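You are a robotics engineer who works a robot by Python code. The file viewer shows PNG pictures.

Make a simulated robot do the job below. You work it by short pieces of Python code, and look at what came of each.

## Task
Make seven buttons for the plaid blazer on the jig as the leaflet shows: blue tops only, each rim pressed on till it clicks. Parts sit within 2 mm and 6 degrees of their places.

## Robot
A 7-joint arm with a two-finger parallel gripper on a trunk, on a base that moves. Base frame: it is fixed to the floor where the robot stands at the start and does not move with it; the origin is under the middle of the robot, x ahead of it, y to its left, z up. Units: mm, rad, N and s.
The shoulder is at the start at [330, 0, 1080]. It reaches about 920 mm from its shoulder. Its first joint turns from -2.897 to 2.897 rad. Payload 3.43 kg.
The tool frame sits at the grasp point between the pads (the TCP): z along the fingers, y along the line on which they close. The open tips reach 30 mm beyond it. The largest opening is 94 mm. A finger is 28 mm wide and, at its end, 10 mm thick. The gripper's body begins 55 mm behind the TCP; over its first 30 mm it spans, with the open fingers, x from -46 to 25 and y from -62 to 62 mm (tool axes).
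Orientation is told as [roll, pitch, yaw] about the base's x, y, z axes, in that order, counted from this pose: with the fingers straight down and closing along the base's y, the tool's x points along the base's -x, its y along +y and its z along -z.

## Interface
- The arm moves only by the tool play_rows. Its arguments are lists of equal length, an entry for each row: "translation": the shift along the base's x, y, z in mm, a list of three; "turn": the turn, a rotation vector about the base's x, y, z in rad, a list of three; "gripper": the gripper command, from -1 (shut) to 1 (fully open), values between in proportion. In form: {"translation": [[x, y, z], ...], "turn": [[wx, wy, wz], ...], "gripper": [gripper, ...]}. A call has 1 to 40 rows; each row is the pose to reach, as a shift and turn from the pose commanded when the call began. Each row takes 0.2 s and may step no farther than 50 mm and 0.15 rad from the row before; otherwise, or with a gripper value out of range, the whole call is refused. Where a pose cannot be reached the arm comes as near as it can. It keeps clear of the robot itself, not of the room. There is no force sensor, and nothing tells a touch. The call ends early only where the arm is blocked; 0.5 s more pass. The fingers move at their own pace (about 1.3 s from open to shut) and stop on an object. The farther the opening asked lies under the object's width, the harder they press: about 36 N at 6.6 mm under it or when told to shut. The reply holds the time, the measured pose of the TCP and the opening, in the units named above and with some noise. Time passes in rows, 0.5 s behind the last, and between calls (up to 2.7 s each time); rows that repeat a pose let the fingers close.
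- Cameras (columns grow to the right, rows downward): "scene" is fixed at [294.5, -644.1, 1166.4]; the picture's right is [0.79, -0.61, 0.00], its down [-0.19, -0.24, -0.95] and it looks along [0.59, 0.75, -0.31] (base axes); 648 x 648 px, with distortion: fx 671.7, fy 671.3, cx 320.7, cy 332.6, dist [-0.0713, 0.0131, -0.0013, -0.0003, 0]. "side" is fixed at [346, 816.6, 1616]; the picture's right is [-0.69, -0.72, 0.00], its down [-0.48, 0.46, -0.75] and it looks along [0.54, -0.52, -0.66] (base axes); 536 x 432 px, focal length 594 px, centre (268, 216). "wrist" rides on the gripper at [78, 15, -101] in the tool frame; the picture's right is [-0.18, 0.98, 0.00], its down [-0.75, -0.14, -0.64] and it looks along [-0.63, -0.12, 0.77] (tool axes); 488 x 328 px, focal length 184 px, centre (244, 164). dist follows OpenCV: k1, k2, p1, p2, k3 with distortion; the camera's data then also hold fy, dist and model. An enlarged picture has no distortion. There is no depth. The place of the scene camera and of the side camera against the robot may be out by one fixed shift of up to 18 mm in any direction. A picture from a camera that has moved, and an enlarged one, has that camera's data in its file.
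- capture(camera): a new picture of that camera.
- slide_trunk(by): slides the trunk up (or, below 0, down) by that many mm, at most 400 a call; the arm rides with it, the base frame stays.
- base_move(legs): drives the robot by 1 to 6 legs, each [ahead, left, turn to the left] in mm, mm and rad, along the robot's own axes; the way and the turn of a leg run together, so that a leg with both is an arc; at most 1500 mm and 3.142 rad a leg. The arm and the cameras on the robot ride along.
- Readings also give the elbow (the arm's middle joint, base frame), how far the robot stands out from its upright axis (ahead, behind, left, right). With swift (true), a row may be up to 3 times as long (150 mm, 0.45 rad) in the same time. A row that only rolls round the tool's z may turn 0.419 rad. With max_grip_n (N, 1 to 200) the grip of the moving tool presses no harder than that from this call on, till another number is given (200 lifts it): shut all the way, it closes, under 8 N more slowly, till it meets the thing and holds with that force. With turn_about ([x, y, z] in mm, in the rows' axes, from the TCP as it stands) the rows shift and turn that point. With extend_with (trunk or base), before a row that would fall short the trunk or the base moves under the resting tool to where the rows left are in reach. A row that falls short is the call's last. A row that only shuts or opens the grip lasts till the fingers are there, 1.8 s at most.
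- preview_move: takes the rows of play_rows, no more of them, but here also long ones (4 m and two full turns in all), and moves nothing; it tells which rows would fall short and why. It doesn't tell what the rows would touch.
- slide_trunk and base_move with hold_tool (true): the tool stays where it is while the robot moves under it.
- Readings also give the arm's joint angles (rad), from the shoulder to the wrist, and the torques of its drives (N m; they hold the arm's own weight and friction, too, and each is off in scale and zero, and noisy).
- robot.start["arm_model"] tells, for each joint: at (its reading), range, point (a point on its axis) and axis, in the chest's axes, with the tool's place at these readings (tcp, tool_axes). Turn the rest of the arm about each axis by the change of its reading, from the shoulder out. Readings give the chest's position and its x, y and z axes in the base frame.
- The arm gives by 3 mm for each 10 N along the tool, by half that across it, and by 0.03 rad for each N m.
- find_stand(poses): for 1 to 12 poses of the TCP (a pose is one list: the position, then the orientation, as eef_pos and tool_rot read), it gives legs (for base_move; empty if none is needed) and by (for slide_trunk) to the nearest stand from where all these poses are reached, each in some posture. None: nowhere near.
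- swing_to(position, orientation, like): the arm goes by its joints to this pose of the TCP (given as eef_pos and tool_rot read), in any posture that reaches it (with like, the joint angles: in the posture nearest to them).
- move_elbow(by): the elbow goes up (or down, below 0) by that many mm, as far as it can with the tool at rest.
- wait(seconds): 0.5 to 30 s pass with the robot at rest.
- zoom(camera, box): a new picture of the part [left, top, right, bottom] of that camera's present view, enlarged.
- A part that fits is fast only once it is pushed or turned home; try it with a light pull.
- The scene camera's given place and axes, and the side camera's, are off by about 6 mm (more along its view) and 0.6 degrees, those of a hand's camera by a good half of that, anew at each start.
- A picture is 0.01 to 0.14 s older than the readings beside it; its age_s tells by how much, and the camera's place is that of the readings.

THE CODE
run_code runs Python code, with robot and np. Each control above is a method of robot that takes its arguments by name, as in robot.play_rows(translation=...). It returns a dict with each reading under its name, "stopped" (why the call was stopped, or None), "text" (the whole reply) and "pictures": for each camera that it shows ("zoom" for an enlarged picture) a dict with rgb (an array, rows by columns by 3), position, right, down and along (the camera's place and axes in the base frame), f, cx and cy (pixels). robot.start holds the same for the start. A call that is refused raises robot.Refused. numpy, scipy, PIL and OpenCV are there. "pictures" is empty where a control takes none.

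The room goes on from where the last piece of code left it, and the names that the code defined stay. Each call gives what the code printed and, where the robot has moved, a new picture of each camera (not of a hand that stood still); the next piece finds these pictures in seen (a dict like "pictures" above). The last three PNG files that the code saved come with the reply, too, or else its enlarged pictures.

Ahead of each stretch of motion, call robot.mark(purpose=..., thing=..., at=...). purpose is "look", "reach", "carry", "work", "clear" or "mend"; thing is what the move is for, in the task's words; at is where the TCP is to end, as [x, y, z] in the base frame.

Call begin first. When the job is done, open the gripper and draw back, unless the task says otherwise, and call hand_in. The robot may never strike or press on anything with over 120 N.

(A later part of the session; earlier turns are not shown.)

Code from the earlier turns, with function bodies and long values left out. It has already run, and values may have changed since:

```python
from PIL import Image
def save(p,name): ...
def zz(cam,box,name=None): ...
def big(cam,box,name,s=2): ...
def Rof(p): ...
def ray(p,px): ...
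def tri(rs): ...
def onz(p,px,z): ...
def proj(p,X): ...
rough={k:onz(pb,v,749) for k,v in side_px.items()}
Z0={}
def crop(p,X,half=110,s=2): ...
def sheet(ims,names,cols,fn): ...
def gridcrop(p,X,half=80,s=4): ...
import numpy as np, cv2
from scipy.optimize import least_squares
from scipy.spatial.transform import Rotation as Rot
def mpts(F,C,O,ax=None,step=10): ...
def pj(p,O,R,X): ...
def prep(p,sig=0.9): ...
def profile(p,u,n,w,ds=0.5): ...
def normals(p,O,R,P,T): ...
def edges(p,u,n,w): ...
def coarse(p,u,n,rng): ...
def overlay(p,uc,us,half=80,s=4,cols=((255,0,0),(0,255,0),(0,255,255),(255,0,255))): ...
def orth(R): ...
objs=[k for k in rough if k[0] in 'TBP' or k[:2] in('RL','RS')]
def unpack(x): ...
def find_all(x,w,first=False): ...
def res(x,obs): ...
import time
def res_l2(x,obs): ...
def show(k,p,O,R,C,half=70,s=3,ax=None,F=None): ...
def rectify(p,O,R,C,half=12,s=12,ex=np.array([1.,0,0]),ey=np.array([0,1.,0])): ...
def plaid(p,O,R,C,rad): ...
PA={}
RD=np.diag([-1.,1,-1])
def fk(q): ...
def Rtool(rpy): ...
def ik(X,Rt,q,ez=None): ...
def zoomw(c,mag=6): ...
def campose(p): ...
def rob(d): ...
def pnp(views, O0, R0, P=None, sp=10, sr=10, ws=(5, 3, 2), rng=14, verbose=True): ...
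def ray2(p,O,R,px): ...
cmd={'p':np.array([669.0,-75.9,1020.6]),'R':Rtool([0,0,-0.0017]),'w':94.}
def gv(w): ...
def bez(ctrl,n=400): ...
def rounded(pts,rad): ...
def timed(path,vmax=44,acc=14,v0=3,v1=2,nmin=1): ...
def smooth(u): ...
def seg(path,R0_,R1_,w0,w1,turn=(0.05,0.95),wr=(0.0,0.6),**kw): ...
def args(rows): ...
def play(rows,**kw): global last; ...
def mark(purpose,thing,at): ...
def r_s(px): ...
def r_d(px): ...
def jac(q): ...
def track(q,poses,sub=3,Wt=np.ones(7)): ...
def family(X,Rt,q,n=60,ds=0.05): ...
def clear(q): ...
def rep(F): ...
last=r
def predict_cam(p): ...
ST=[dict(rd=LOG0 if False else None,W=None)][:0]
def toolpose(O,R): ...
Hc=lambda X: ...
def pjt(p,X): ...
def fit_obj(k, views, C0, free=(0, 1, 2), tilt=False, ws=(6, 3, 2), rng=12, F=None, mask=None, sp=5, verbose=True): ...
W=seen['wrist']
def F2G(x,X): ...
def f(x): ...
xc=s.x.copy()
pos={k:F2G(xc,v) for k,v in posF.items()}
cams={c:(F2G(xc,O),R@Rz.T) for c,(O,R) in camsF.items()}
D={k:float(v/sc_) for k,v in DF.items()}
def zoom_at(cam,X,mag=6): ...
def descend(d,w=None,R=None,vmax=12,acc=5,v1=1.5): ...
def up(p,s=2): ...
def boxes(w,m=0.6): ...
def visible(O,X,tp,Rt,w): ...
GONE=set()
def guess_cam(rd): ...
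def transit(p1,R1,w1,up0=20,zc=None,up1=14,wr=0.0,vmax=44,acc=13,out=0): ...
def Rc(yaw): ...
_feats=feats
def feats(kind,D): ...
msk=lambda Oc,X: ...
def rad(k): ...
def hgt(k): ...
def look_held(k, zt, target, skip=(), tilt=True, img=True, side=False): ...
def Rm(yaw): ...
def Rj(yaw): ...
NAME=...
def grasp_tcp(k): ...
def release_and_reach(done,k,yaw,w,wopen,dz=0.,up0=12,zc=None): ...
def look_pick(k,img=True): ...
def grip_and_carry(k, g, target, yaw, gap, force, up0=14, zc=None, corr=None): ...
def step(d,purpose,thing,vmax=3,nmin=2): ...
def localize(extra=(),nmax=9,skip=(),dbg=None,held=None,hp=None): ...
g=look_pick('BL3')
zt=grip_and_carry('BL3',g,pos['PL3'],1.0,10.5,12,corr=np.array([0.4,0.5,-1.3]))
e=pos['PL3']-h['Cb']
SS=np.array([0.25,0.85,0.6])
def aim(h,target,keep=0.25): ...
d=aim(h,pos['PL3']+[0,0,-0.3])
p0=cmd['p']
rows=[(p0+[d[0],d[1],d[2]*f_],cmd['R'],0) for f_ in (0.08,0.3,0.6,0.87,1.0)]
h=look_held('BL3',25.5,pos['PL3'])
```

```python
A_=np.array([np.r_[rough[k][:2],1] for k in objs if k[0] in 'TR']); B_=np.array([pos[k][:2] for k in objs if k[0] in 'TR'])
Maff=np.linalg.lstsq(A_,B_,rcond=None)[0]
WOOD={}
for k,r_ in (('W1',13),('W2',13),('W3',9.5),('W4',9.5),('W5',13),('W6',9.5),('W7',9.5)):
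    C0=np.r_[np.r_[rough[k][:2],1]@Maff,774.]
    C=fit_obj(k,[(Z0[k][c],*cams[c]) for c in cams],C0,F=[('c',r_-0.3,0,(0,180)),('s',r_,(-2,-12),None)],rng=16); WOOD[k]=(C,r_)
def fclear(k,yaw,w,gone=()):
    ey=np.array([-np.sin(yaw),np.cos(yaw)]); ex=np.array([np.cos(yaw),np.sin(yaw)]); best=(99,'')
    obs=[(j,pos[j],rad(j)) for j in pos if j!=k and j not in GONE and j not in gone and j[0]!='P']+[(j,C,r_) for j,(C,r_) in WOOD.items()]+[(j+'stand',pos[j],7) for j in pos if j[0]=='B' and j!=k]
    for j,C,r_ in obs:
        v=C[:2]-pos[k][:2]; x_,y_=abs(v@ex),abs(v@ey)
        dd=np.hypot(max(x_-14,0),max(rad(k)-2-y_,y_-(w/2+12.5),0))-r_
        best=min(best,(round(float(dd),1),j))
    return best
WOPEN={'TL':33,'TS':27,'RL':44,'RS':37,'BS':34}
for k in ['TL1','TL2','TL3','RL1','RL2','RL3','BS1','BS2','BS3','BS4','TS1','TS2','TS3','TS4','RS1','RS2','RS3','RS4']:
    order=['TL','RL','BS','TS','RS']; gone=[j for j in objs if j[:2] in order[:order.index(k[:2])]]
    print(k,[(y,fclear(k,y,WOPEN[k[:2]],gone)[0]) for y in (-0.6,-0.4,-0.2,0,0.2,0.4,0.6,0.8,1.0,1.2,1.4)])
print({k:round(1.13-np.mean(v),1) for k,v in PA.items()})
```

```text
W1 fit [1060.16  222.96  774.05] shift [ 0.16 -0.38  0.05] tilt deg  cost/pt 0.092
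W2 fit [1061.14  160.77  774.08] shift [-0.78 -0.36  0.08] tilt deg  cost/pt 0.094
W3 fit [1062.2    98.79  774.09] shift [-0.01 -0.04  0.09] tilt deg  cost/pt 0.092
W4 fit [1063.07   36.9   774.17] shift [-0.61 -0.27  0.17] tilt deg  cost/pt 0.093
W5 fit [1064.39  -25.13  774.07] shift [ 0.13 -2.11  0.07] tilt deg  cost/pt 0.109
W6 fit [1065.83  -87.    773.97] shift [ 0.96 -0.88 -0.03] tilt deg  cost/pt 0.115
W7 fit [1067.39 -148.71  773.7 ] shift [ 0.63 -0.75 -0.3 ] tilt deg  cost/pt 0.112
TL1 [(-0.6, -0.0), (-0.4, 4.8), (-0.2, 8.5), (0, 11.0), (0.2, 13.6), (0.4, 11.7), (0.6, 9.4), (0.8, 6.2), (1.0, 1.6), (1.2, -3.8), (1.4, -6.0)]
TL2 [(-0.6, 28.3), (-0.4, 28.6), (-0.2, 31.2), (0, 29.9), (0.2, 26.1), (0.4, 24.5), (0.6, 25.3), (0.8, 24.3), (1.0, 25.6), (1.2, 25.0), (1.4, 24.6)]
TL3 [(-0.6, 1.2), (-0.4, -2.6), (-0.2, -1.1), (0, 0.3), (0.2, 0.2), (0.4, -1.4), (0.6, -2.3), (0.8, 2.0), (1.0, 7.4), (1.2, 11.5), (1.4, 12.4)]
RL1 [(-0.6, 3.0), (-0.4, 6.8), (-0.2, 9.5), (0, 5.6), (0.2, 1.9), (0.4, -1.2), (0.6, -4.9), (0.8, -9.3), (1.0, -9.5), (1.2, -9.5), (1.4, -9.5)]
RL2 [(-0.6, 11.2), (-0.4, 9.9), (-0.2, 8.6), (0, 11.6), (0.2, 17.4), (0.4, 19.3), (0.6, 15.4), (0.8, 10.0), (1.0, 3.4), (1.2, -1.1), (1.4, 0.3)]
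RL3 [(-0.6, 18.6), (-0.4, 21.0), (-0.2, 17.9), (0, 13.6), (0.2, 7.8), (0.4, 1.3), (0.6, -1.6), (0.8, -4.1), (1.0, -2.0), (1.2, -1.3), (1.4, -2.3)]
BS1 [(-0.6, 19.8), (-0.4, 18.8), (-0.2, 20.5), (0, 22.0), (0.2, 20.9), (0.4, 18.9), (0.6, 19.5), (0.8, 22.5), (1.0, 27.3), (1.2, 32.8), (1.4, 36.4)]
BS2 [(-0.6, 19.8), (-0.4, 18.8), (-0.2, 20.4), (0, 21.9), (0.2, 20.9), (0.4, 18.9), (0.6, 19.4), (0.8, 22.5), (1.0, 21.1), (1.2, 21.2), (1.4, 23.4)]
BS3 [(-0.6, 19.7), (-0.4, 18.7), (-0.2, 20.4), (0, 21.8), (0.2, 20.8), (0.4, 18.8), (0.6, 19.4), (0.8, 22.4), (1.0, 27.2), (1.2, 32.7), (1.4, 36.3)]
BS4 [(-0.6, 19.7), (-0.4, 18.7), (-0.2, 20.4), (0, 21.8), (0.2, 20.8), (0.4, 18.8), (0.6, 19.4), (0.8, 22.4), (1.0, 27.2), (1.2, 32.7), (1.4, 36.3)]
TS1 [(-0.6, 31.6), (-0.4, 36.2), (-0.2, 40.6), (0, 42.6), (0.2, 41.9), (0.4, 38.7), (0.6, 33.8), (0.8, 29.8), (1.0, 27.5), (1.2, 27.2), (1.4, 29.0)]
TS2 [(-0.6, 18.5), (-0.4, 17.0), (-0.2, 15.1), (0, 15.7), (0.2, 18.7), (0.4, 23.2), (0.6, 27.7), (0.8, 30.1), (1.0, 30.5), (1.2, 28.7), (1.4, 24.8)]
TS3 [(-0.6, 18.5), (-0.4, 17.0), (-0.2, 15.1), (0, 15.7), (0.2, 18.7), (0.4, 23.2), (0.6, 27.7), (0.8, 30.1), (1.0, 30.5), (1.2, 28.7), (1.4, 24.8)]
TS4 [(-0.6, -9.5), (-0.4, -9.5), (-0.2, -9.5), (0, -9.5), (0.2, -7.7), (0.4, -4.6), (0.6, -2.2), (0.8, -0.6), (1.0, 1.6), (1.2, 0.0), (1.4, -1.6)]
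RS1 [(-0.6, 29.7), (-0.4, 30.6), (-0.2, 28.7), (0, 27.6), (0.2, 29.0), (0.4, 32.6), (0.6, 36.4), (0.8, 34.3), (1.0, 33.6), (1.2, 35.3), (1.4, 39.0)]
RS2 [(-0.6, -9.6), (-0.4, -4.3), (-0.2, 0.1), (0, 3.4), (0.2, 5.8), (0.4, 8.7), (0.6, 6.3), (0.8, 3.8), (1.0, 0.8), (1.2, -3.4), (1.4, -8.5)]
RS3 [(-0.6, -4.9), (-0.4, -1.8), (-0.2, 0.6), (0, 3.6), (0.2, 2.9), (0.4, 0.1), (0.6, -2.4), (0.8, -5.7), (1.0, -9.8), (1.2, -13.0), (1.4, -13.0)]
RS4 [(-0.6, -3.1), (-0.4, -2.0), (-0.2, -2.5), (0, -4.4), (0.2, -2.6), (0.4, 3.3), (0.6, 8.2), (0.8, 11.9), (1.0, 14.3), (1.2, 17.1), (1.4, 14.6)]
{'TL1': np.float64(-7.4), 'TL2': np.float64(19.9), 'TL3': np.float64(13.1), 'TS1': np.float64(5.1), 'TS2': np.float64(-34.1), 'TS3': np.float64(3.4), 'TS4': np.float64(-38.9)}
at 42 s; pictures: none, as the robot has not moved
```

```python
GONE.add('PL3'); BIASm=np.array([-0.5,0.5,0.0]); BIASj=np.array([0.25,0.85,0.0]); RBj=np.array([0.0,0.003,-0.001])
release_and_reach('BL3','TL1',0.65,34,42,dz=0.5)
g=look_pick('TL1')
JV={}; ims=[]
for k in ('PL1','PL2','PL3'):
    C0=pos[k]+[0,0,D['B_h']]; JV[k]={c:zoom_at(c,C0) for c in cams}
FB=lambda dr,q: [('c',D['B_r']+dr+q[0],-D['B_h'],(0,75)),('s',D['B_r']+dr+q[1],(-1,-3.5),None),('c',D['B_ri']+dr+q[2],-D['B_d'],(115,180)),('c',D['B_ri']+dr+0.25+q[3],0.15,(115,180)),('c',D['B_ri']+dr+0.35+q[4],0.3,(0,65))]
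def fit_backs(JV,q0=None):
    ks=list(JV); x=np.zeros(2*len(ks)+5); 
    if q0 is not None: x[-5:]=q0
    def geo(x,i): k=ks[i]; return pos[k]+[x[2*i],x[2*i+1],D['B_h']],FB(D['dr'] if k[1]=='L' else 0,x[-5:])
    for w in (2.5,2.5,2,1.5):
        ob=[]
        for i,k in enumerate(ks):
            C,F=geo(x,i)
            for c,p in JV[k].items():
                O,R=cams[c]; X,T,I=mpts(F,C,O,step=6); u,n=normals(p,O,R,X,T); e,wt=edges(p,u,n,w)
                if c=='scene': wt=wt*(I!=4)
                ob.append((i,p,O,R,e,n,wt))
        def f(x):
            r=[]
            for i,p,O,R,e,n,wt in ob:
                C,F=geo(x,i); X=mpts(F,C,O,step=6)[0]; r.append(wt*0.5*rob(((pj(p,O,R,X)-e)*n).sum(1)/0.5))
            return np.concatenate(r+[x[:-5]/0.5,(x[-5:]-(0 if q0 is None else q0))/(0.2 if q0 is None else 0.05)])
        s=least_squares(f,x); x=s.x
    ims=[]
    for i,k in enumerate(ks):
        C,F=geo(x,i); print(k,x[2*i:2*i+2].round(2))
        for c,p in JV[k].items(): ims.append(show(k,p,*cams[c],C,62,4,F=F))
    print(x[-5:].round(2),s.cost/len(s.fun)); sheet(ims,['']*len(ims),4,'b.png')
    return {k:geo(x,i)[0] for i,k in enumerate(ks)},x[-5:]
BK,qB=fit_backs(JV)
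```

```text
t 47.0 rows 20 eef [872.1, -81.8, 792.6] err [ 0.1  1.8 -0.2] rot err [-2. -2.  2.] w 38.1 stopped None q [-0.361, 1.044, 1.97, 1.686, -0.97, -1.29, -2.175] trunk [-504.0, 106.0]
elbow [888.9, 231.3, 1109.2] 151
loc ['TL1', 'RL3', 'RS4', 'TS3', 'BS3', 'BS4', 'TS2', 'BS2', 'BS1'] c 0.065 tcp [871.78 -82.08 792.76] vs reading [-0.32 -0.28  0.16] vs cmd [-0.18  1.49 -0.01] rot vs cmd [-0.7 -3.   0.7]
part in tool [ 0.95 -0.5  25.29] tips under top 4.71
PL1 [0.43 0.12]
PL2 [-0.16 -0.38]
PL3 [-0.03 -0.24]
[ 0.04  0.08  0.05 -0.21  0.2 ] 0.033219823338062934
at 47 s; pictures: scene, wrist, side, a.png, b.png
```

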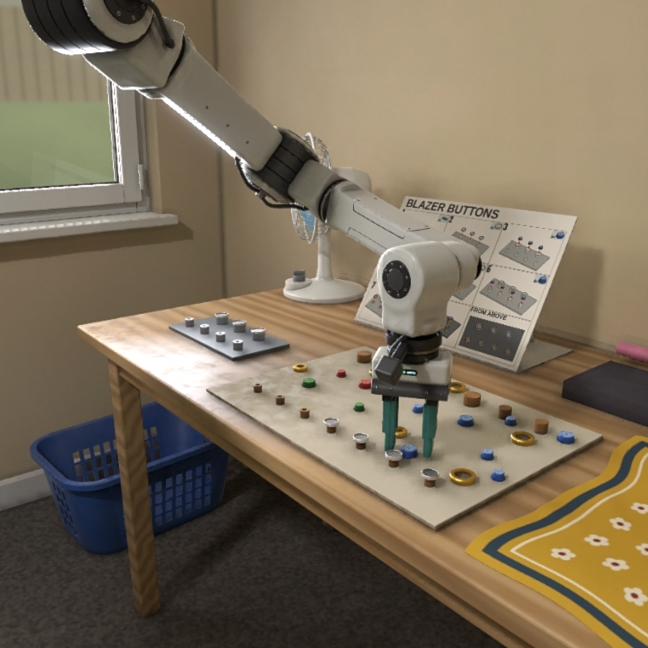

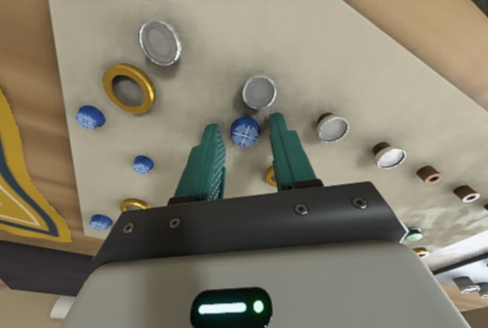

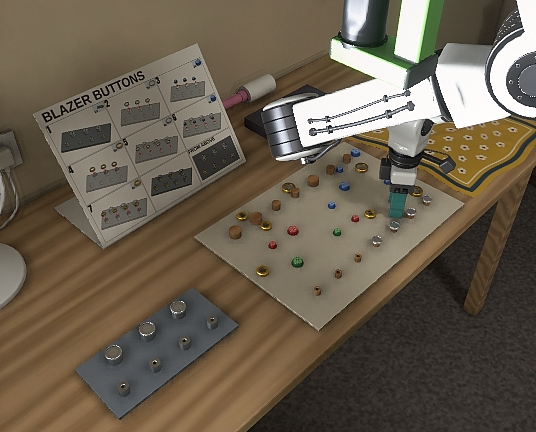

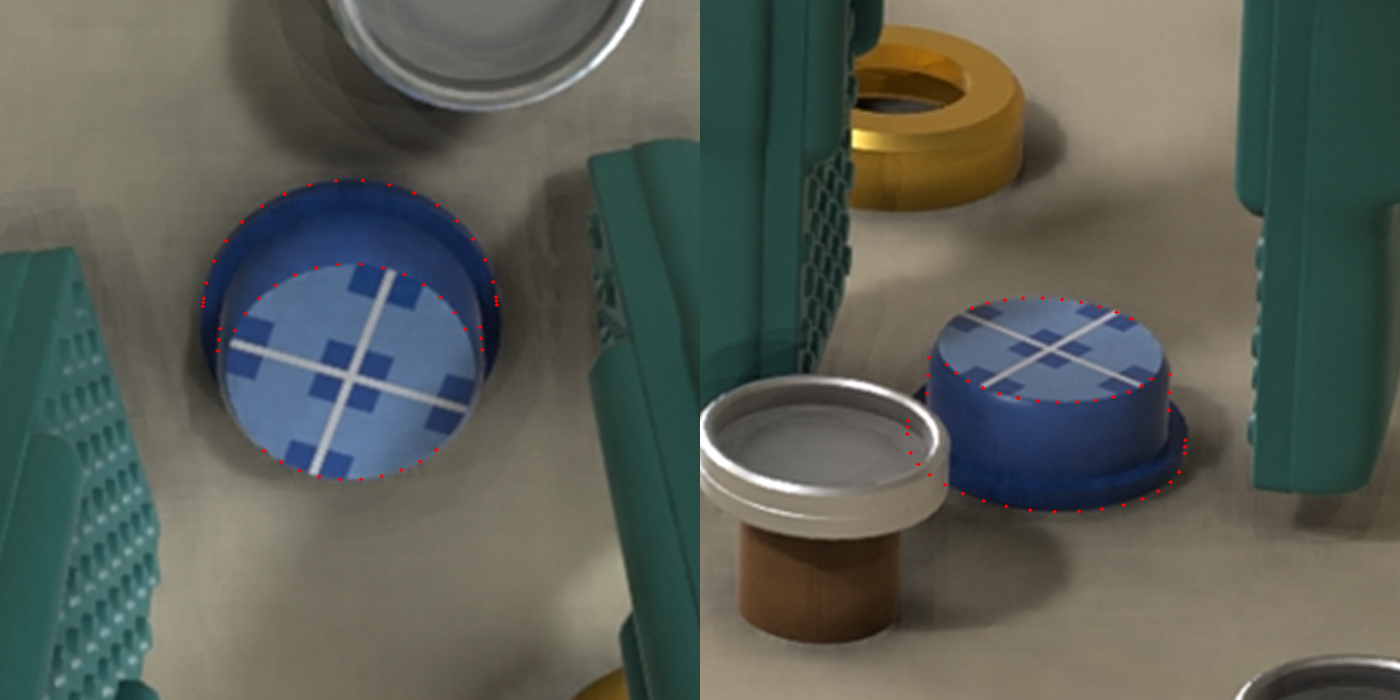

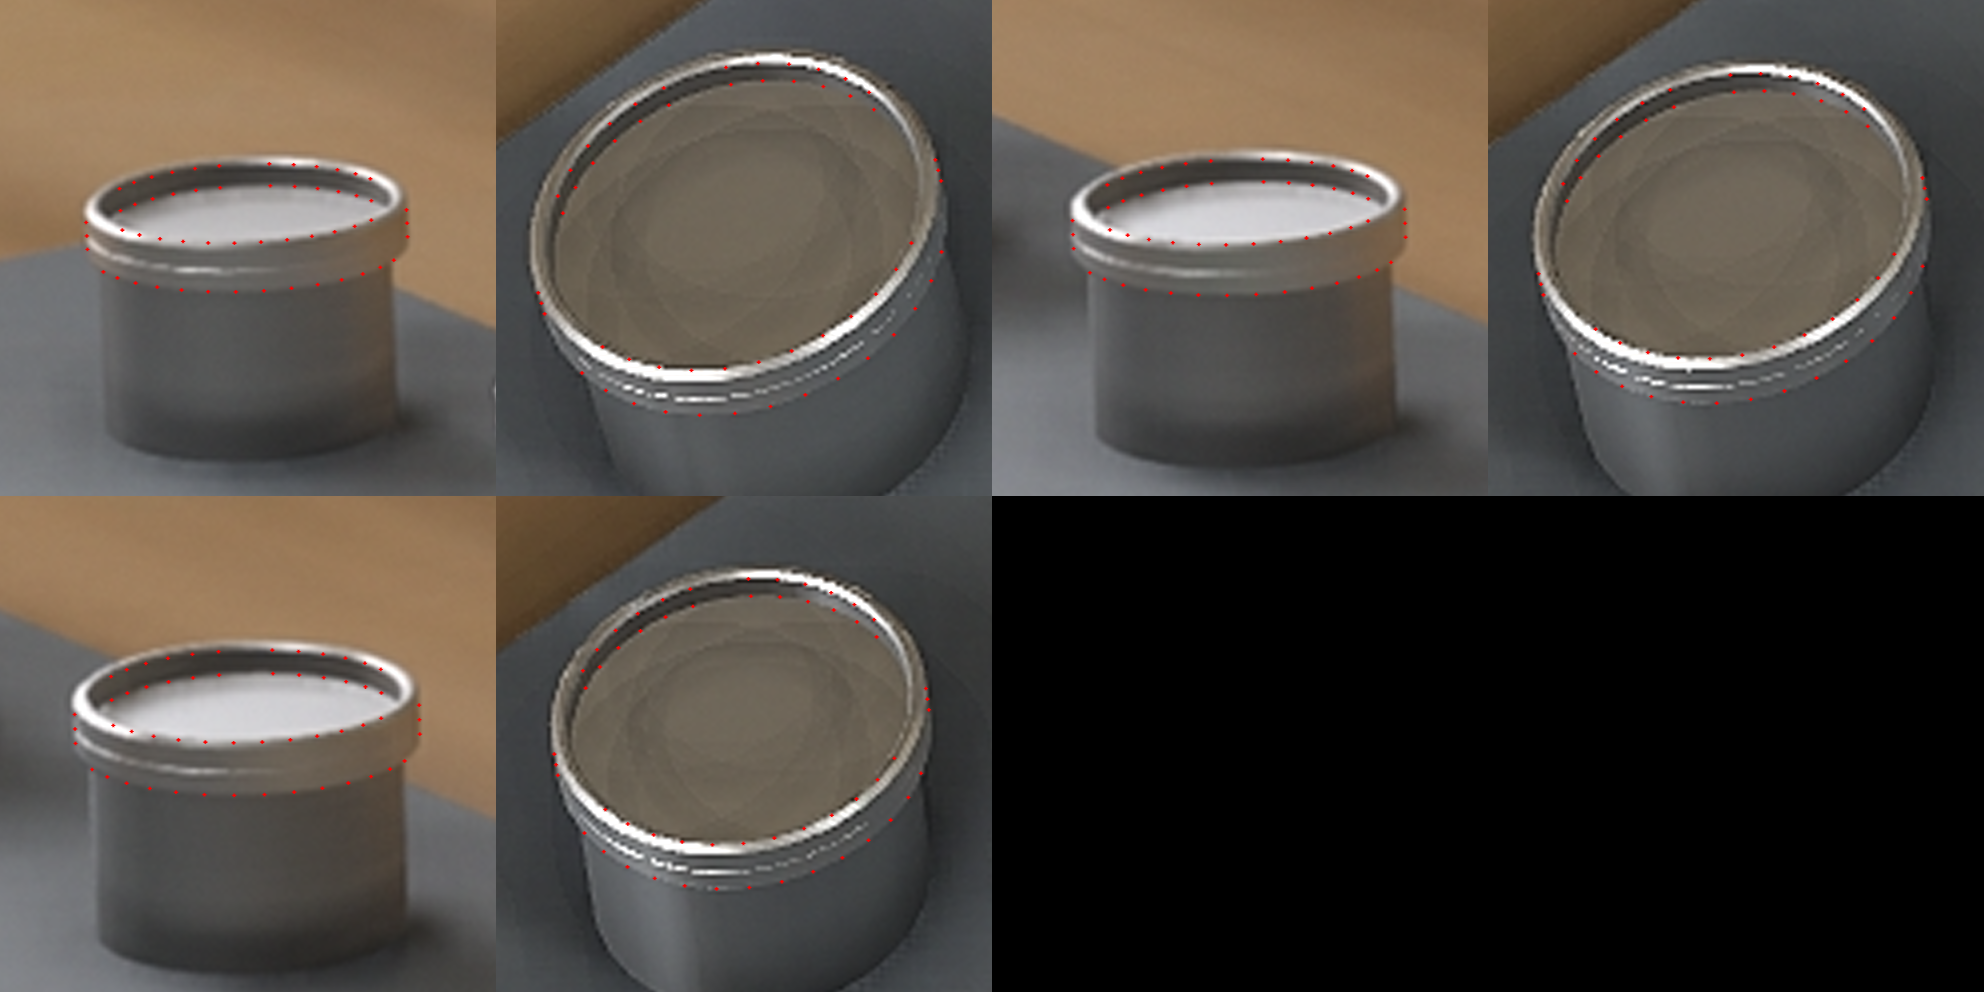

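```python
def feats(kind,D):
    if kind[0]=='B': return FB(D['dr'] if kind[1]=='L' else 0.,qB)[:4]
    return _feats(kind,D)
for k,n in (('PL1','BLa'),('PL2','BLb'),('PL3','BLc')): pos[n]=BK[k]
JA=np.radians(1.13+np.degrees(xc[11]*1e-3))
def yaw_of(Rt): M=Rt@RD.T; return np.arctan2(M[1,0],M[0,0])
def wrap90(a): return (a+np.pi/4)%(np.pi/2)-np.pi/4
def need_turn(k,p,O,R,C):
    a,dx,dy=plaid(p,O,R,C,9 if k[1]=='L' else 5.6); print('plaid',round(a,2),'centre off',round(dx,2),round(dy,2)); return wrap90(JA-np.radians(a))
def floor(k): return BK[k]-[0,0,D['B_d']]
dy=need_turn('TL1',g['pw'],g['O'],g['R'],pos['TL1'])
zt=grip_and_carry('TL1',g,floor('PL1'),yaw_of(g['Rt'])+dy,5.5,12,up0=18)
h=look_held('TL1',zt,floor('PL1'),skip=['BLa'])
print(np.degrees(need_turn('TL1',h['pw'],h['O'],h['R'],h['C'])))
```

```text
plaid 8.43 centre off 0.03 0.07
t 53.4 rows 23 eef [972.7, 582.2, 817.0] err [ 1.4  2.2 -1.2] rot err [2. 2. 3.] w 20.1 stopped None q [-1.316, 1.29, 2.054, 0.834, -1.677, -1.03, -0.086] trunk [-504.0, 106.0]
elbow [702.5, 486.3, 1188.7] 71
loc ['PS2', 'PS1', 'BLb', 'BLc'] c 0.063 tcp [972.42 580.9  817.07] vs reading [-0.28 -1.3   0.07] vs cmd [ 1.15  0.94 -1.16] rot vs cmd [2.1 1.7 2.2]
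TL1 fit [970.66 580.09 792.43] shift [-1.64 -0.86  0.65] tilt deg [1.3 1.2] cost/pt 0.048
in tool [ 1.85  0.08 24.65] bottom vs target [-0.26 -0.44  4.99]
plaid 0.86 centre off -0.04 -0.02
0.21243735105080808
at 53 s; pictures: scene, wrist, side, a.png
```

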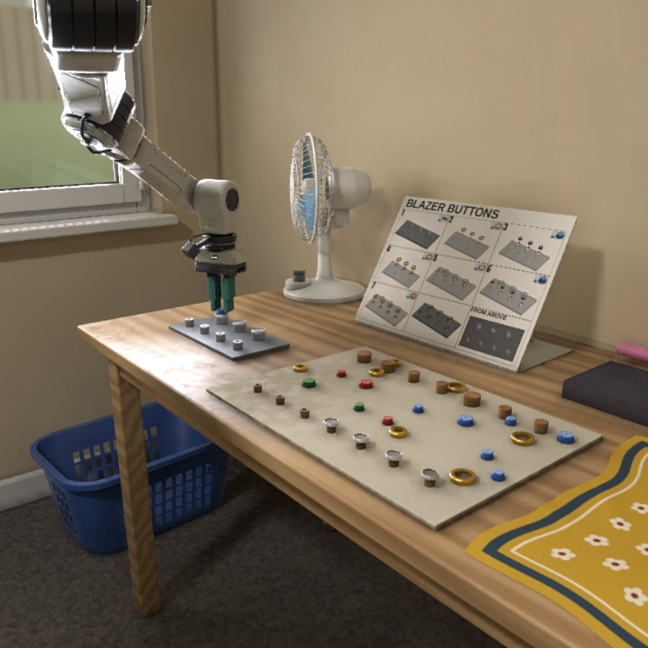

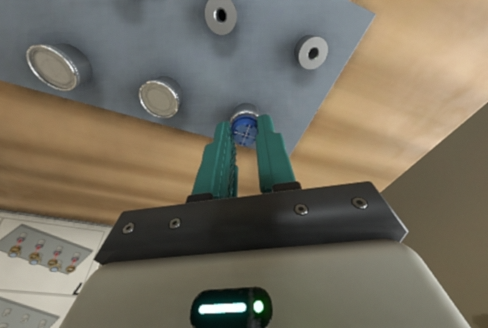

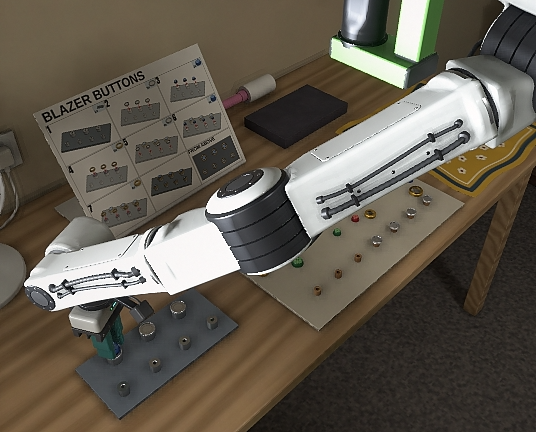

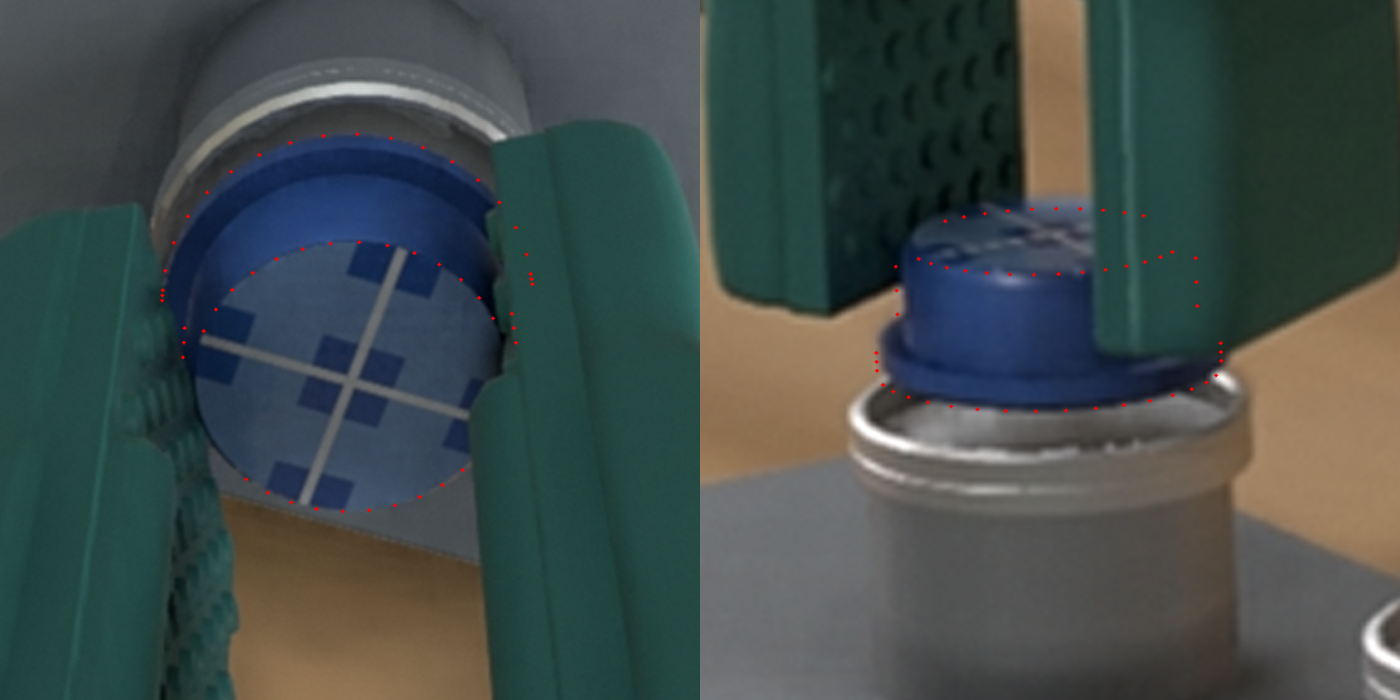

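```python
print(h['ps']['age_s'],h['pw']['age_s'],seen['wrist']['age_s'],seen['scene']['age_s'])
h0=h
h=look_held('TL1',25,floor('PL1'),skip=['BLa'])
print(h['ps']['age_s'],h['pw']['age_s'],h0['pw']['position'],h['pw']['position'])
msk=lambda Oc,X: visible(Oc,X,h['tp'],h['Rt'],last['gripper_width']+1.0)
Cw=fit_obj('TL1',[(h['pw'],h['O'],h['R'])],h['C'],mask=msk,rng=0,ws=(4,3,2)); print('wrist only',(h['Rt'].T@(Cw-h['tp'])).round(2))
Cn=fit_obj('TL1',[(h['pw'],h['O'],h['R']),(h['ps'],*cams['scene'])],h['C'],mask=msk,rng=0,ws=(4,3,2)); print('no tilt',(h['Rt'].T@(Cn-h['tp'])).round(2))
pd=zoom_at('side',h['C'])
def both(p,O,R,items,cen,half,s):
    return overlay(p,pj(p,O,R,cen),[pj(p,O,R,mpts(feats(k,D),C,O)[0]) for k,C in items],half,s)
it=[('TL1',Cn),('BL1',BK['PL1'])]
Image.fromarray(np.hstack([both(h['pw'],h['O'],h['R'],it,Cn-[0,0,9],140,2.5),both(h['ps'],*cams['scene'],it,Cn-[0,0,9],58.34,6),both(pd,*cams['side'],it,Cn-[0,0,9],70,5)])).save('b.png')
```

```text
0.093 0.035 0.035 0.093
loc ['PS2', 'PS1', 'BLb', 'BLc'] c 0.024 tcp [972.34 580.46 818.06] vs reading [-0.36 -1.74  1.06] vs cmd [ 1.07  0.5  -0.17] rot vs cmd [1.6 1.1 1.1]
TL1 fit [971.03 579.81 792.48] shift [-1.2  -0.69 -0.58] tilt deg [1.2 0.8] cost/pt 0.035
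in tool [ 1.38 -0.   25.59] bottom vs target [ 0.14 -0.66  5.04]
0.093 0.035 [897.9 555.6 917.9] [897.9 555.6 917.9]
TL1 fit [971.26 579.91 791.91] shift [ 0.23  0.1  -0.57] tilt deg  cost/pt 0.093
wrist only [ 1.13 -0.03 26.15]
TL1 fit [970.91 579.74 792.66] shift [-0.12 -0.07  0.19] tilt deg  cost/pt 0.067
no tilt [ 1.53 -0.   25.4 ]
at 53 s; pictures: a.png
```

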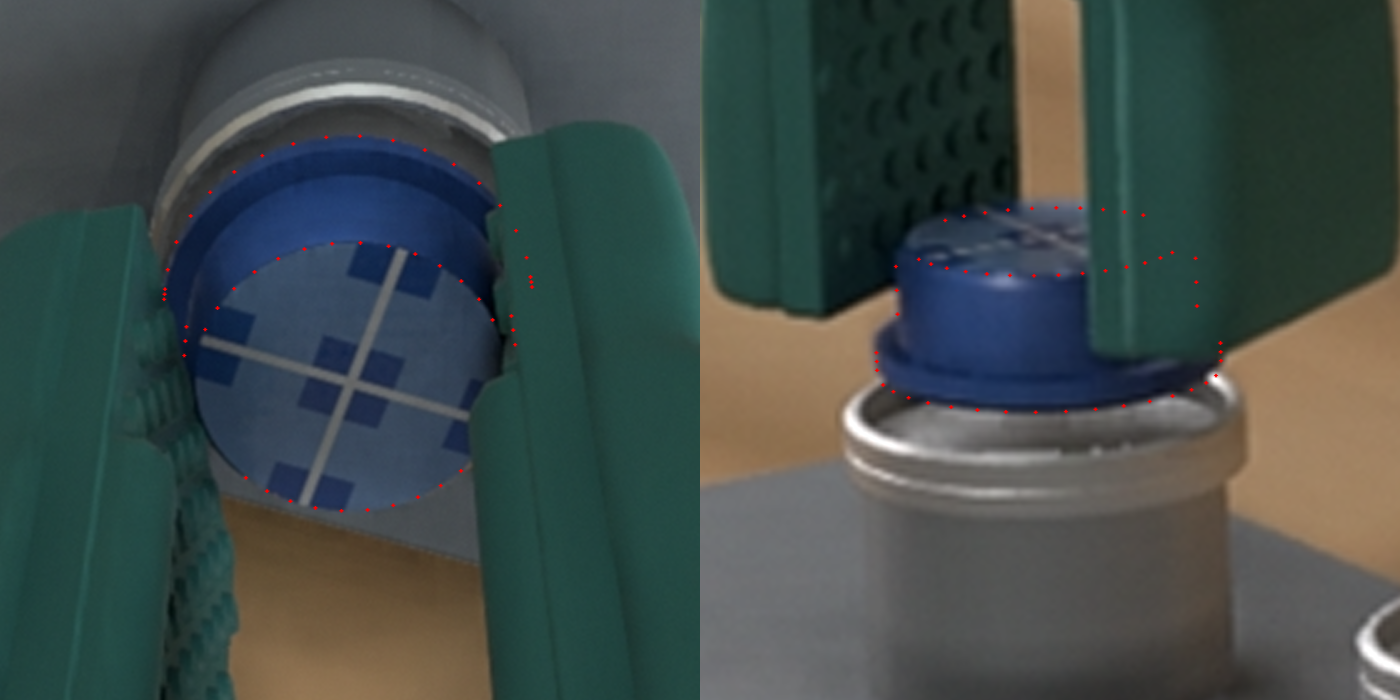

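```python
for i in range(3):
    O,R,tp,Rt=localize(held=(rad('TL1'),(25.3,25.3+hgt('TL1'))),skip=['BLa'],dbg='c.png' if i==2 else None)
Image.fromarray(np.hstack([both(h['pw'],h['O'],h['R'],it,Cn-[0,0,9],120,2.5),both(h['ps'],*cams['scene'],it,Cn-[0,0,9],50,6),both(pd,*cams['side'],it,Cn-[0,0,9],60,5)])).save('b.png')
```

```text
loc ['PS2', 'PS1', 'BLb', 'BLc'] c 0.062 tcp [972.42 580.89 817.07] vs reading [-0.28 -1.31  0.07] vs cmd [ 1.15  0.93 -1.17] rot vs cmd [2.2 1.7 2.1]
loc ['PS2', 'PS1', 'BLb', 'BLc'] c 0.062 tcp [972.43 580.88 817.02] vs reading [-0.27 -1.32  0.02] vs cmd [ 1.15  0.92 -1.21] rot vs cmd [2.6 1.9 2.1]
loc ['PS2', 'PS1', 'BLb', 'BLc'] c 0.025 tcp [972.34 580.46 818.06] vs reading [-0.36 -1.74  1.06] vs cmd [ 1.07  0.5  -0.17] rot vs cmd [1.6 1.1 1.1]
at 53 s; pictures: c.png, b.png
```

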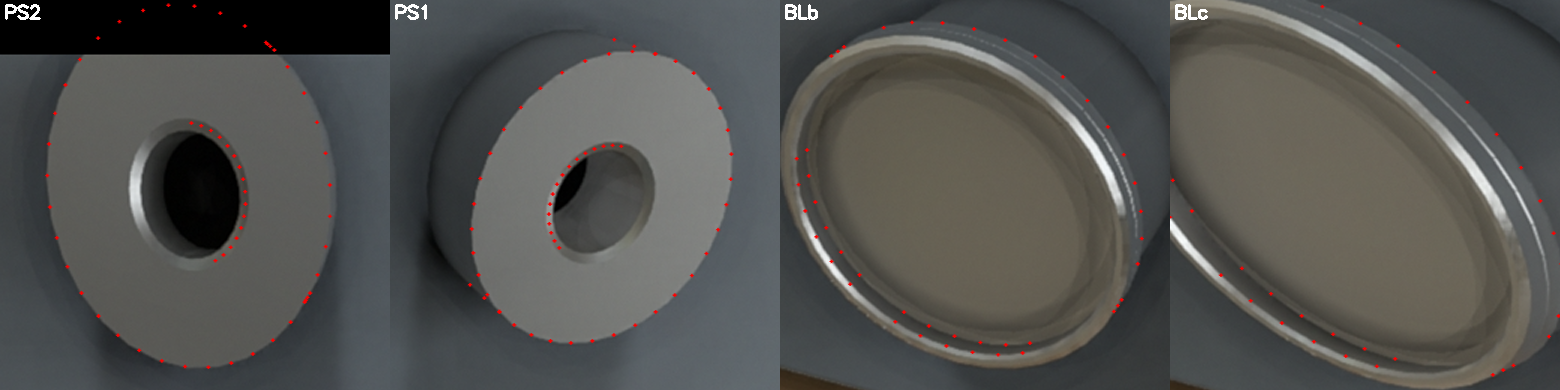

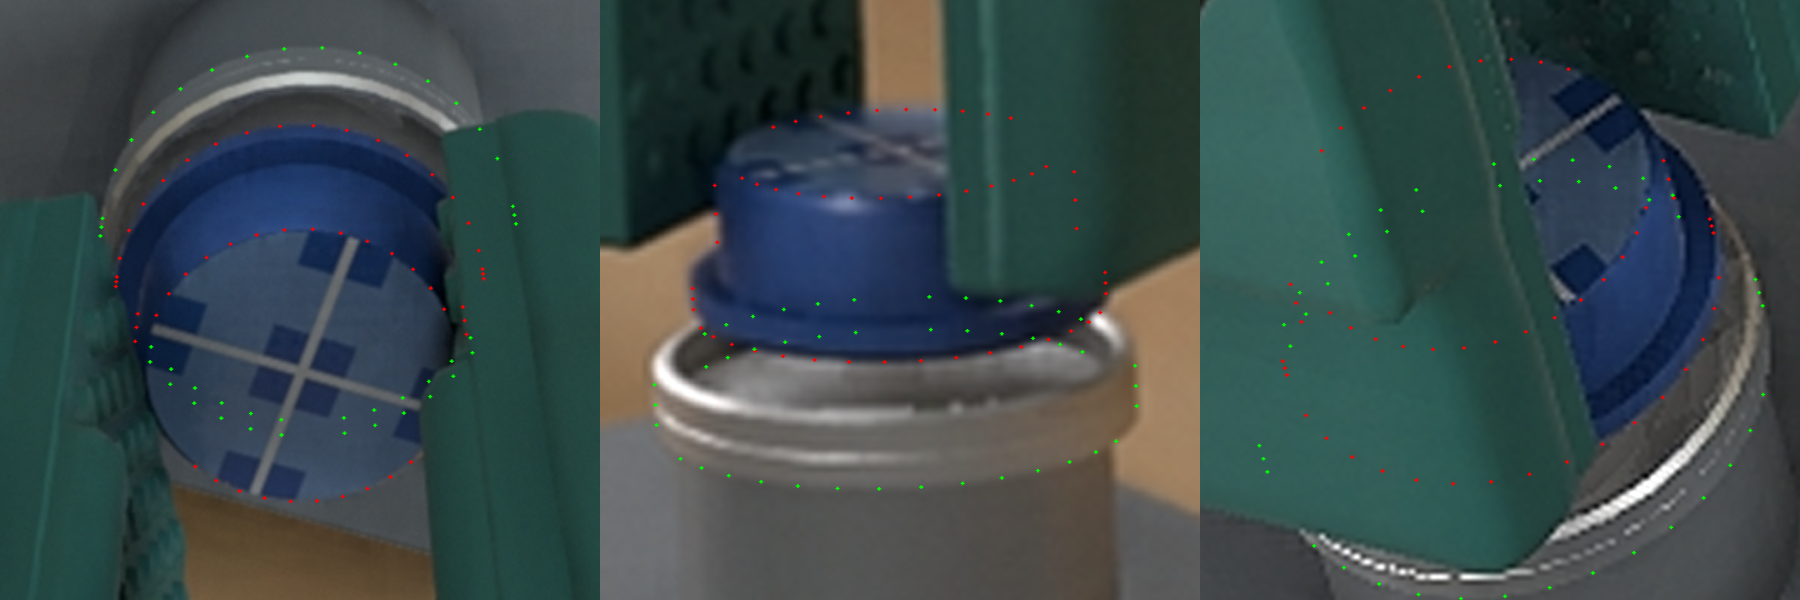

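```python
def wfeats(k):
    F=feats(k,D)
    return [F[0],F[2]] if k[0]=='P' else F
def localize(extra=(),nmax=8,skip=(),dbg=None,held=None,hp=None):
    Og,Rg=guess_cam(last); tp,Rt=toolpose(Og,Rg); w=last['gripper_width']; cand=[]
    def vis(X):
        v=visible(Og,X,tp,Rt,w)
        if held:
            o=Rt.T@(Og-tp); x=(X-tp)@Rt
            for z in held[1]:
                q=o+(x-o)*((z-o[2])/(x[:,2]-o[2]))[:,None]; v&=np.hypot(q[:,0],q[:,1])>held[0]+2
        return v
    for k in pos:
        if k in GONE or k in skip: continue
        X,T,I=mpts(wfeats(k),pos[k],Og,step=8)
        if ((X-Og)@Rg[2]).min()<30: continue
        u=pj(W,Og,Rg,X); m=vis(X)&(u[:,0]>1)&(u[:,1]>1)&(u[:,0]<487)&(u[:,1]<327)
        if m.mean()<0.3: continue
        cand.append((np.linalg.norm(pos[k]-Og)+(60 if k[0]=='B' else 0),k,u[m],X[m],T[m],m.mean()))
    cand.sort(key=lambda a:a[0]); V=[]
    for _,k,u,X,T,fr in cand[:nmax]:
        ext=u.max(0)-u.min(0); mag=min(6,488/(ext[0]+12),328/(ext[1]+12))
        V.append((k,zoomw((u.max(0)+u.min(0))/2,mag)['pictures']['zoom'],X,T,fr))
    def cam(x): return Og+x[:3],Rg@Rot.from_rotvec(x[3:]*1e-3).as_matrix().T
    def run(x,wds,first=False):
        for wd in wds:
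            O,R=cam(x); ob=[]
            for k,p,X,T,fr in V:
                u,n=normals(p,O,R,X,T)
                if first: u=u+coarse(p,u,n,int(np.clip(2.5*p['f']/((pos[k]-O)@R[2]),8,28)))
                e,wt=edges(p,u,n,wd); ob.append((p,X,e,n,wt*(0.5 if k[0]=='B' else 1)))
            def f(x):
                O,R=cam(x); r=[]
                for p,X,e,n,wt in ob:
                    d=((pj(p,O,R,X)-e)*n).sum(1); r.append(wt*0.5*(rob(d/0.6) if wd<4 else 3*rob(d/2)))
                return np.concatenate(r+[x/1.5])
            x=least_squares(f,x,max_nfev=15).x
        return x
    def score(x):
        O,R=cam(x); S=0;N=0
        for k,p,X,T,fr in V:
            u,n=normals(p,O,R,X,T); e,wt=edges(p,u,n,2.5); d=((u-e)*n).sum(1)
            S+=(wt*np.exp(-0.5*(d/0.7)**2)).sum()*(0.5 if k[0]=='B' else 1); N+=len(u)*(0.5 if k[0]=='B' else 1)
        return S/N
    x1=run(np.zeros(6),(4,),True)
    starts=[x1,np.r_[cmd['p']+SS-tp,0,0,0]]+[x1+np.r_[d_,0,0,0] for d_ in np.vstack([np.eye(3),-np.eye(3)])*0.9]
    sols=[run(x0,(6,3,2)) for x0 in starts]; sc=[score(x) for x in sols]
    x=run(sols[int(np.argmax(sc))],(2,2))
    O,R=cam(x); tp2,Rt2=toolpose(O,R)
    print('loc',[v[0] for v in V],'score',round(score(x),2),np.round(sc,2),'\n   tcp',tp2.round(2),'vs reading',(tp2-tp).round(2),'vs cmd',(tp2-cmd['p']).round(2),'rot vs cmd',(Rot.from_matrix(Rt2@cmd['R'].T).as_rotvec()*1e3).round(1))
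    if dbg: sheet([show(v[0],v[1],O,R,pos[v[0]],130,1.5) for v in V],[v[0] for v in V],4,dbg)
    ST.append(dict(cam=(O,R),eef=np.array(last['eef_pos']),rot=last['tool_rot'],cmd=dict(cmd),tcp=tp2))
    return O,R,tp2,Rt2
t=time.time(); h=look_held('TL1',25.4,floor('PL1'),skip=['BLa'],img=False); print(time.time()-t)
def lower(k,h,target,thing,fr=(0.1,0.35,0.65,0.9,1.0),dyaw=0.,purpose='carry'):
    d=aim(h,target); print('aim',d.round(2)); p0=cmd['p']; R1=Rot.from_rotvec([0,0,dyaw]).as_matrix()@cmd['R']
    rows=[(p0+[d[0],d[1],d[2]*f_],R1,cmd['w']) for f_ in fr]
    mark(purpose,thing,rows[-1][0]); return play(rows)
assert np.hypot(*(h['Cb']-floor('PL1'))[:2])<1.2
lower('TL1',h,floor('PL1')+[0,0,-0.1],'large blue top into its back',fr=(0.15,0.45,0.8,1.0))
h=look_held('TL1',25.4,floor('PL1'),skip=['BLa'])
```

```text
loc ['PS2', 'PS1', 'BLb', 'BLc'] score 0.84 [0.77 0.84 0.84 0.4  0.84 0.43 0.84 0.84] 
   tcp [972.34 580.46 818.06] vs reading [-0.36 -1.74  1.06] vs cmd [ 1.07  0.5  -0.17] rot vs cmd [1.5 1.2 1.1]
TL1 fit [971.04 579.78 792.47] shift [-1.18 -0.72 -0.19] tilt deg [1.  0.9] cost/pt 0.043
in tool [ 1.39 -0.03 25.6 ] bottom vs target [ 0.17 -0.7   5.04]
5.797277450561523
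aim [ 0.44  0.44 -5.71]
t 54.5 rows 4 eef [970.4, 581.7, 813.3] err [-1.3  1.3  0.8] rot err [ 3. -0.  3.] w 20.1 stopped None q [-1.314, 1.279, 2.053, 0.82, -1.676, -1.025, -0.079] trunk [-504.0, 106.0]
loc ['PS2', 'PS1', 'BLb', 'BLc'] score 0.84 [0.84 0.76 0.84 0.5  0.84 0.84 0.84 0.84] 
   tcp [971.59 580.51 813.21] vs reading [ 1.19 -1.19 -0.09] vs cmd [-0.12  0.11  0.69] rot vs cmd [ 1.9 -0.7  1.5]
TL1 fit [969.18 579.6  789.8 ] shift [-2.35 -0.96  1.99] tilt deg [ 2.9 -1.1] cost/pt 0.079
in tool [ 2.52  0.36 23.41] bottom vs target [-1.99 -0.56  2.37]
at 55 s; pictures: scene, wrist, side, a.png
```

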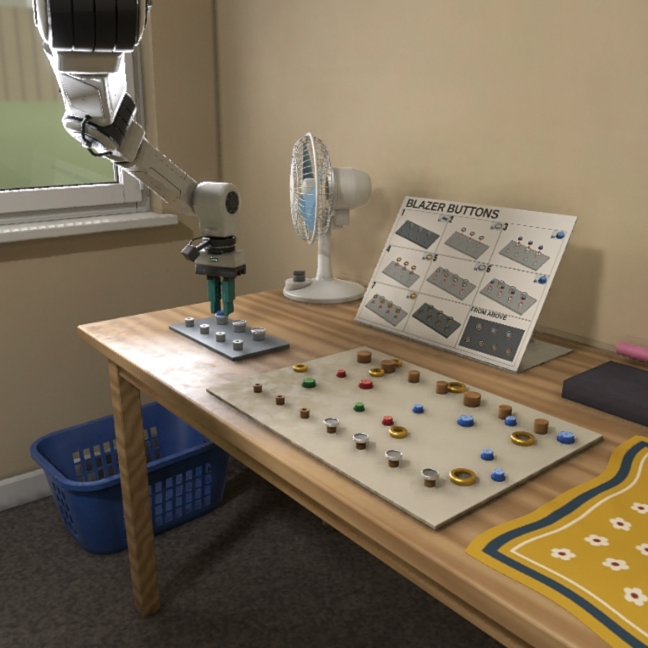

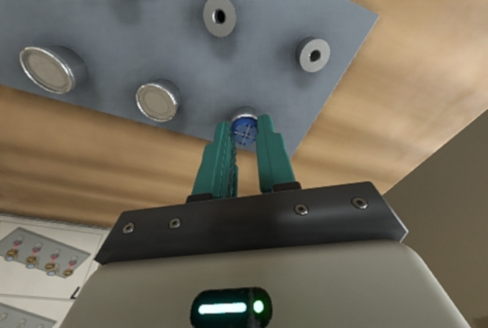

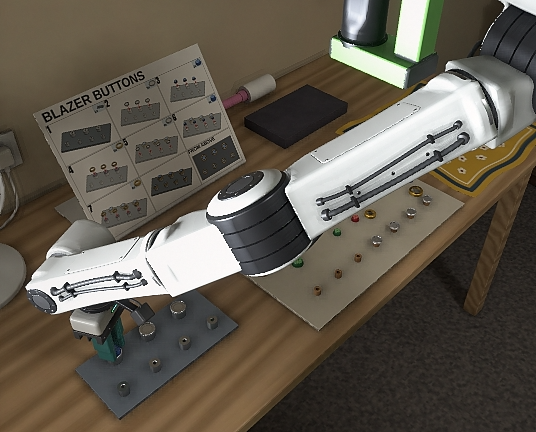

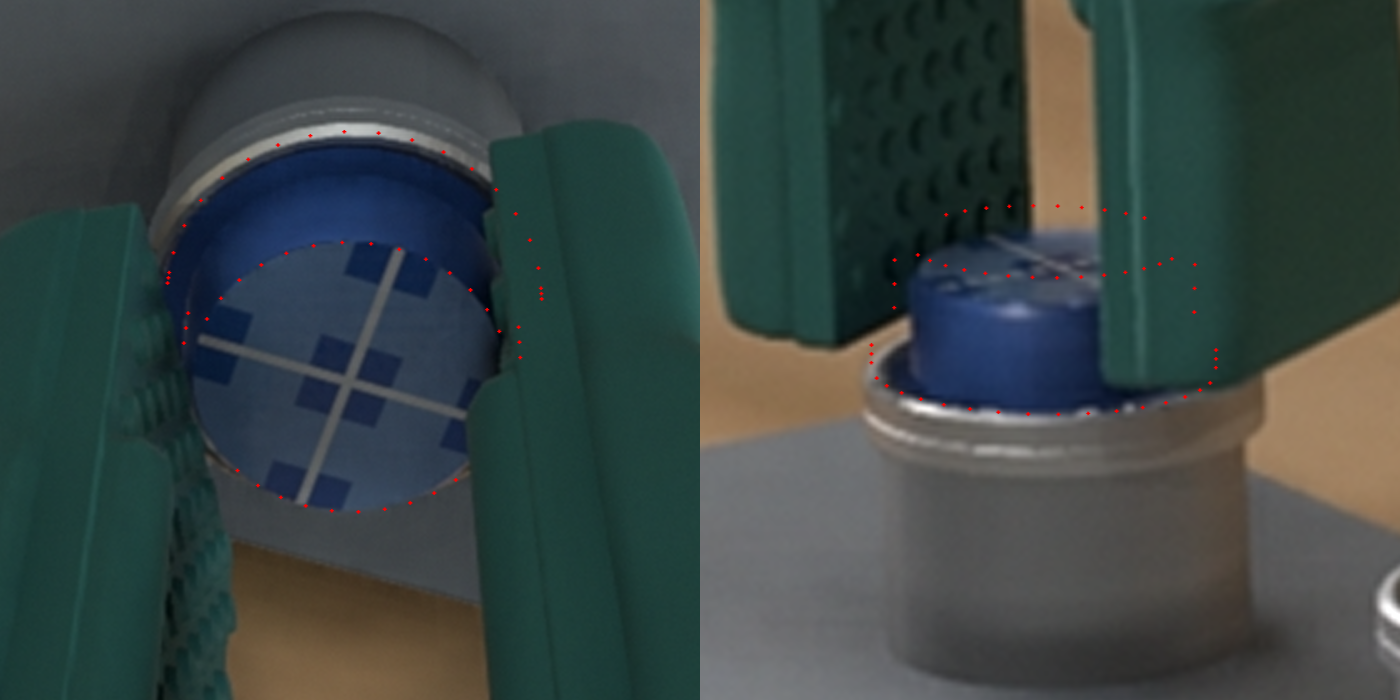

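```python
def release_and_reach(done,k,yaw,w,wopen,dz=0.,up0=12,zc=None,off=(0,0,0)):
    p0=cmd['p'].copy()
    tgt=grasp_tcp(k)-BIASm+[0,0,dz]+off
    pre=[(p0,cmd['R'],wopen)]
    w0=cmd['w']; cmd['w']=wopen
    rows=transit(tgt,Rm(yaw),w,up0=up0,up1=20,zc=zc or 852,wr=up0+15); cmd['w']=w0
    mark('reach',NAME[k[:2]]+', after letting go of the '+NAME[done[:2]],tgt)
    pv=robot.preview_move(**args(pre+rows))['text']; assert 'every row is in reach' in pv,pv
    r=play(pre+rows,max_grip_n=200); print('elbow',r['elbow'],round(clear(np.array(r['joint angles']))))
def view_jig(keys,name='b.png',half=62,s=4,dz=6):
    ims=[]
    for k in keys:
        for c in cams:
            C=pos[k]+[0,0,dz]; p=zoom_at(c,C); ims.append(overlay(p,pj(p,*cams[c],C),[],half,s))
    sheet(ims,[k for k in keys for c in cams],min(4,len(ims)),name)
SS=np.array([0.15,0.65,0.65]); GONE.add('BLa')
release_and_reach('TL1','TL2',0.66,34,34,dz=0.3)
g=look_pick('TL2')
view_jig(['PL1'])
```

```text
t 60.1 rows 23 eef [1002.9, -64.6, 793.0] err [-0.9  1.6  0.4] rot err [ 3. -1.  4.] w 34.2 stopped None q [-0.297, 1.161, 1.939, 1.311, -1.227, -1.138, -1.838] trunk [-504.0, 106.0]
elbow [915.5, 216.6, 1151.2] 151
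loc ['TL2', 'RS4', 'RL2', 'TSr2', 'TS1', 'TS4', 'TL3', 'TSg'] score 0.66 [0.66 0.14 0.67 0.66 0.66 0.63 0.66 0.66] 
   tcp [1002.03  -65.1   792.9 ] vs reading [-0.87 -0.5  -0.1 ] vs cmd [-1.79  1.13  0.33] rot vs cmd [ 2.8 -2.   3.4]
part in tool [-0.5  -1.29 25.43] tips under top 4.57
at 60 s; pictures: scene, wrist, side, a.png, b.png
```

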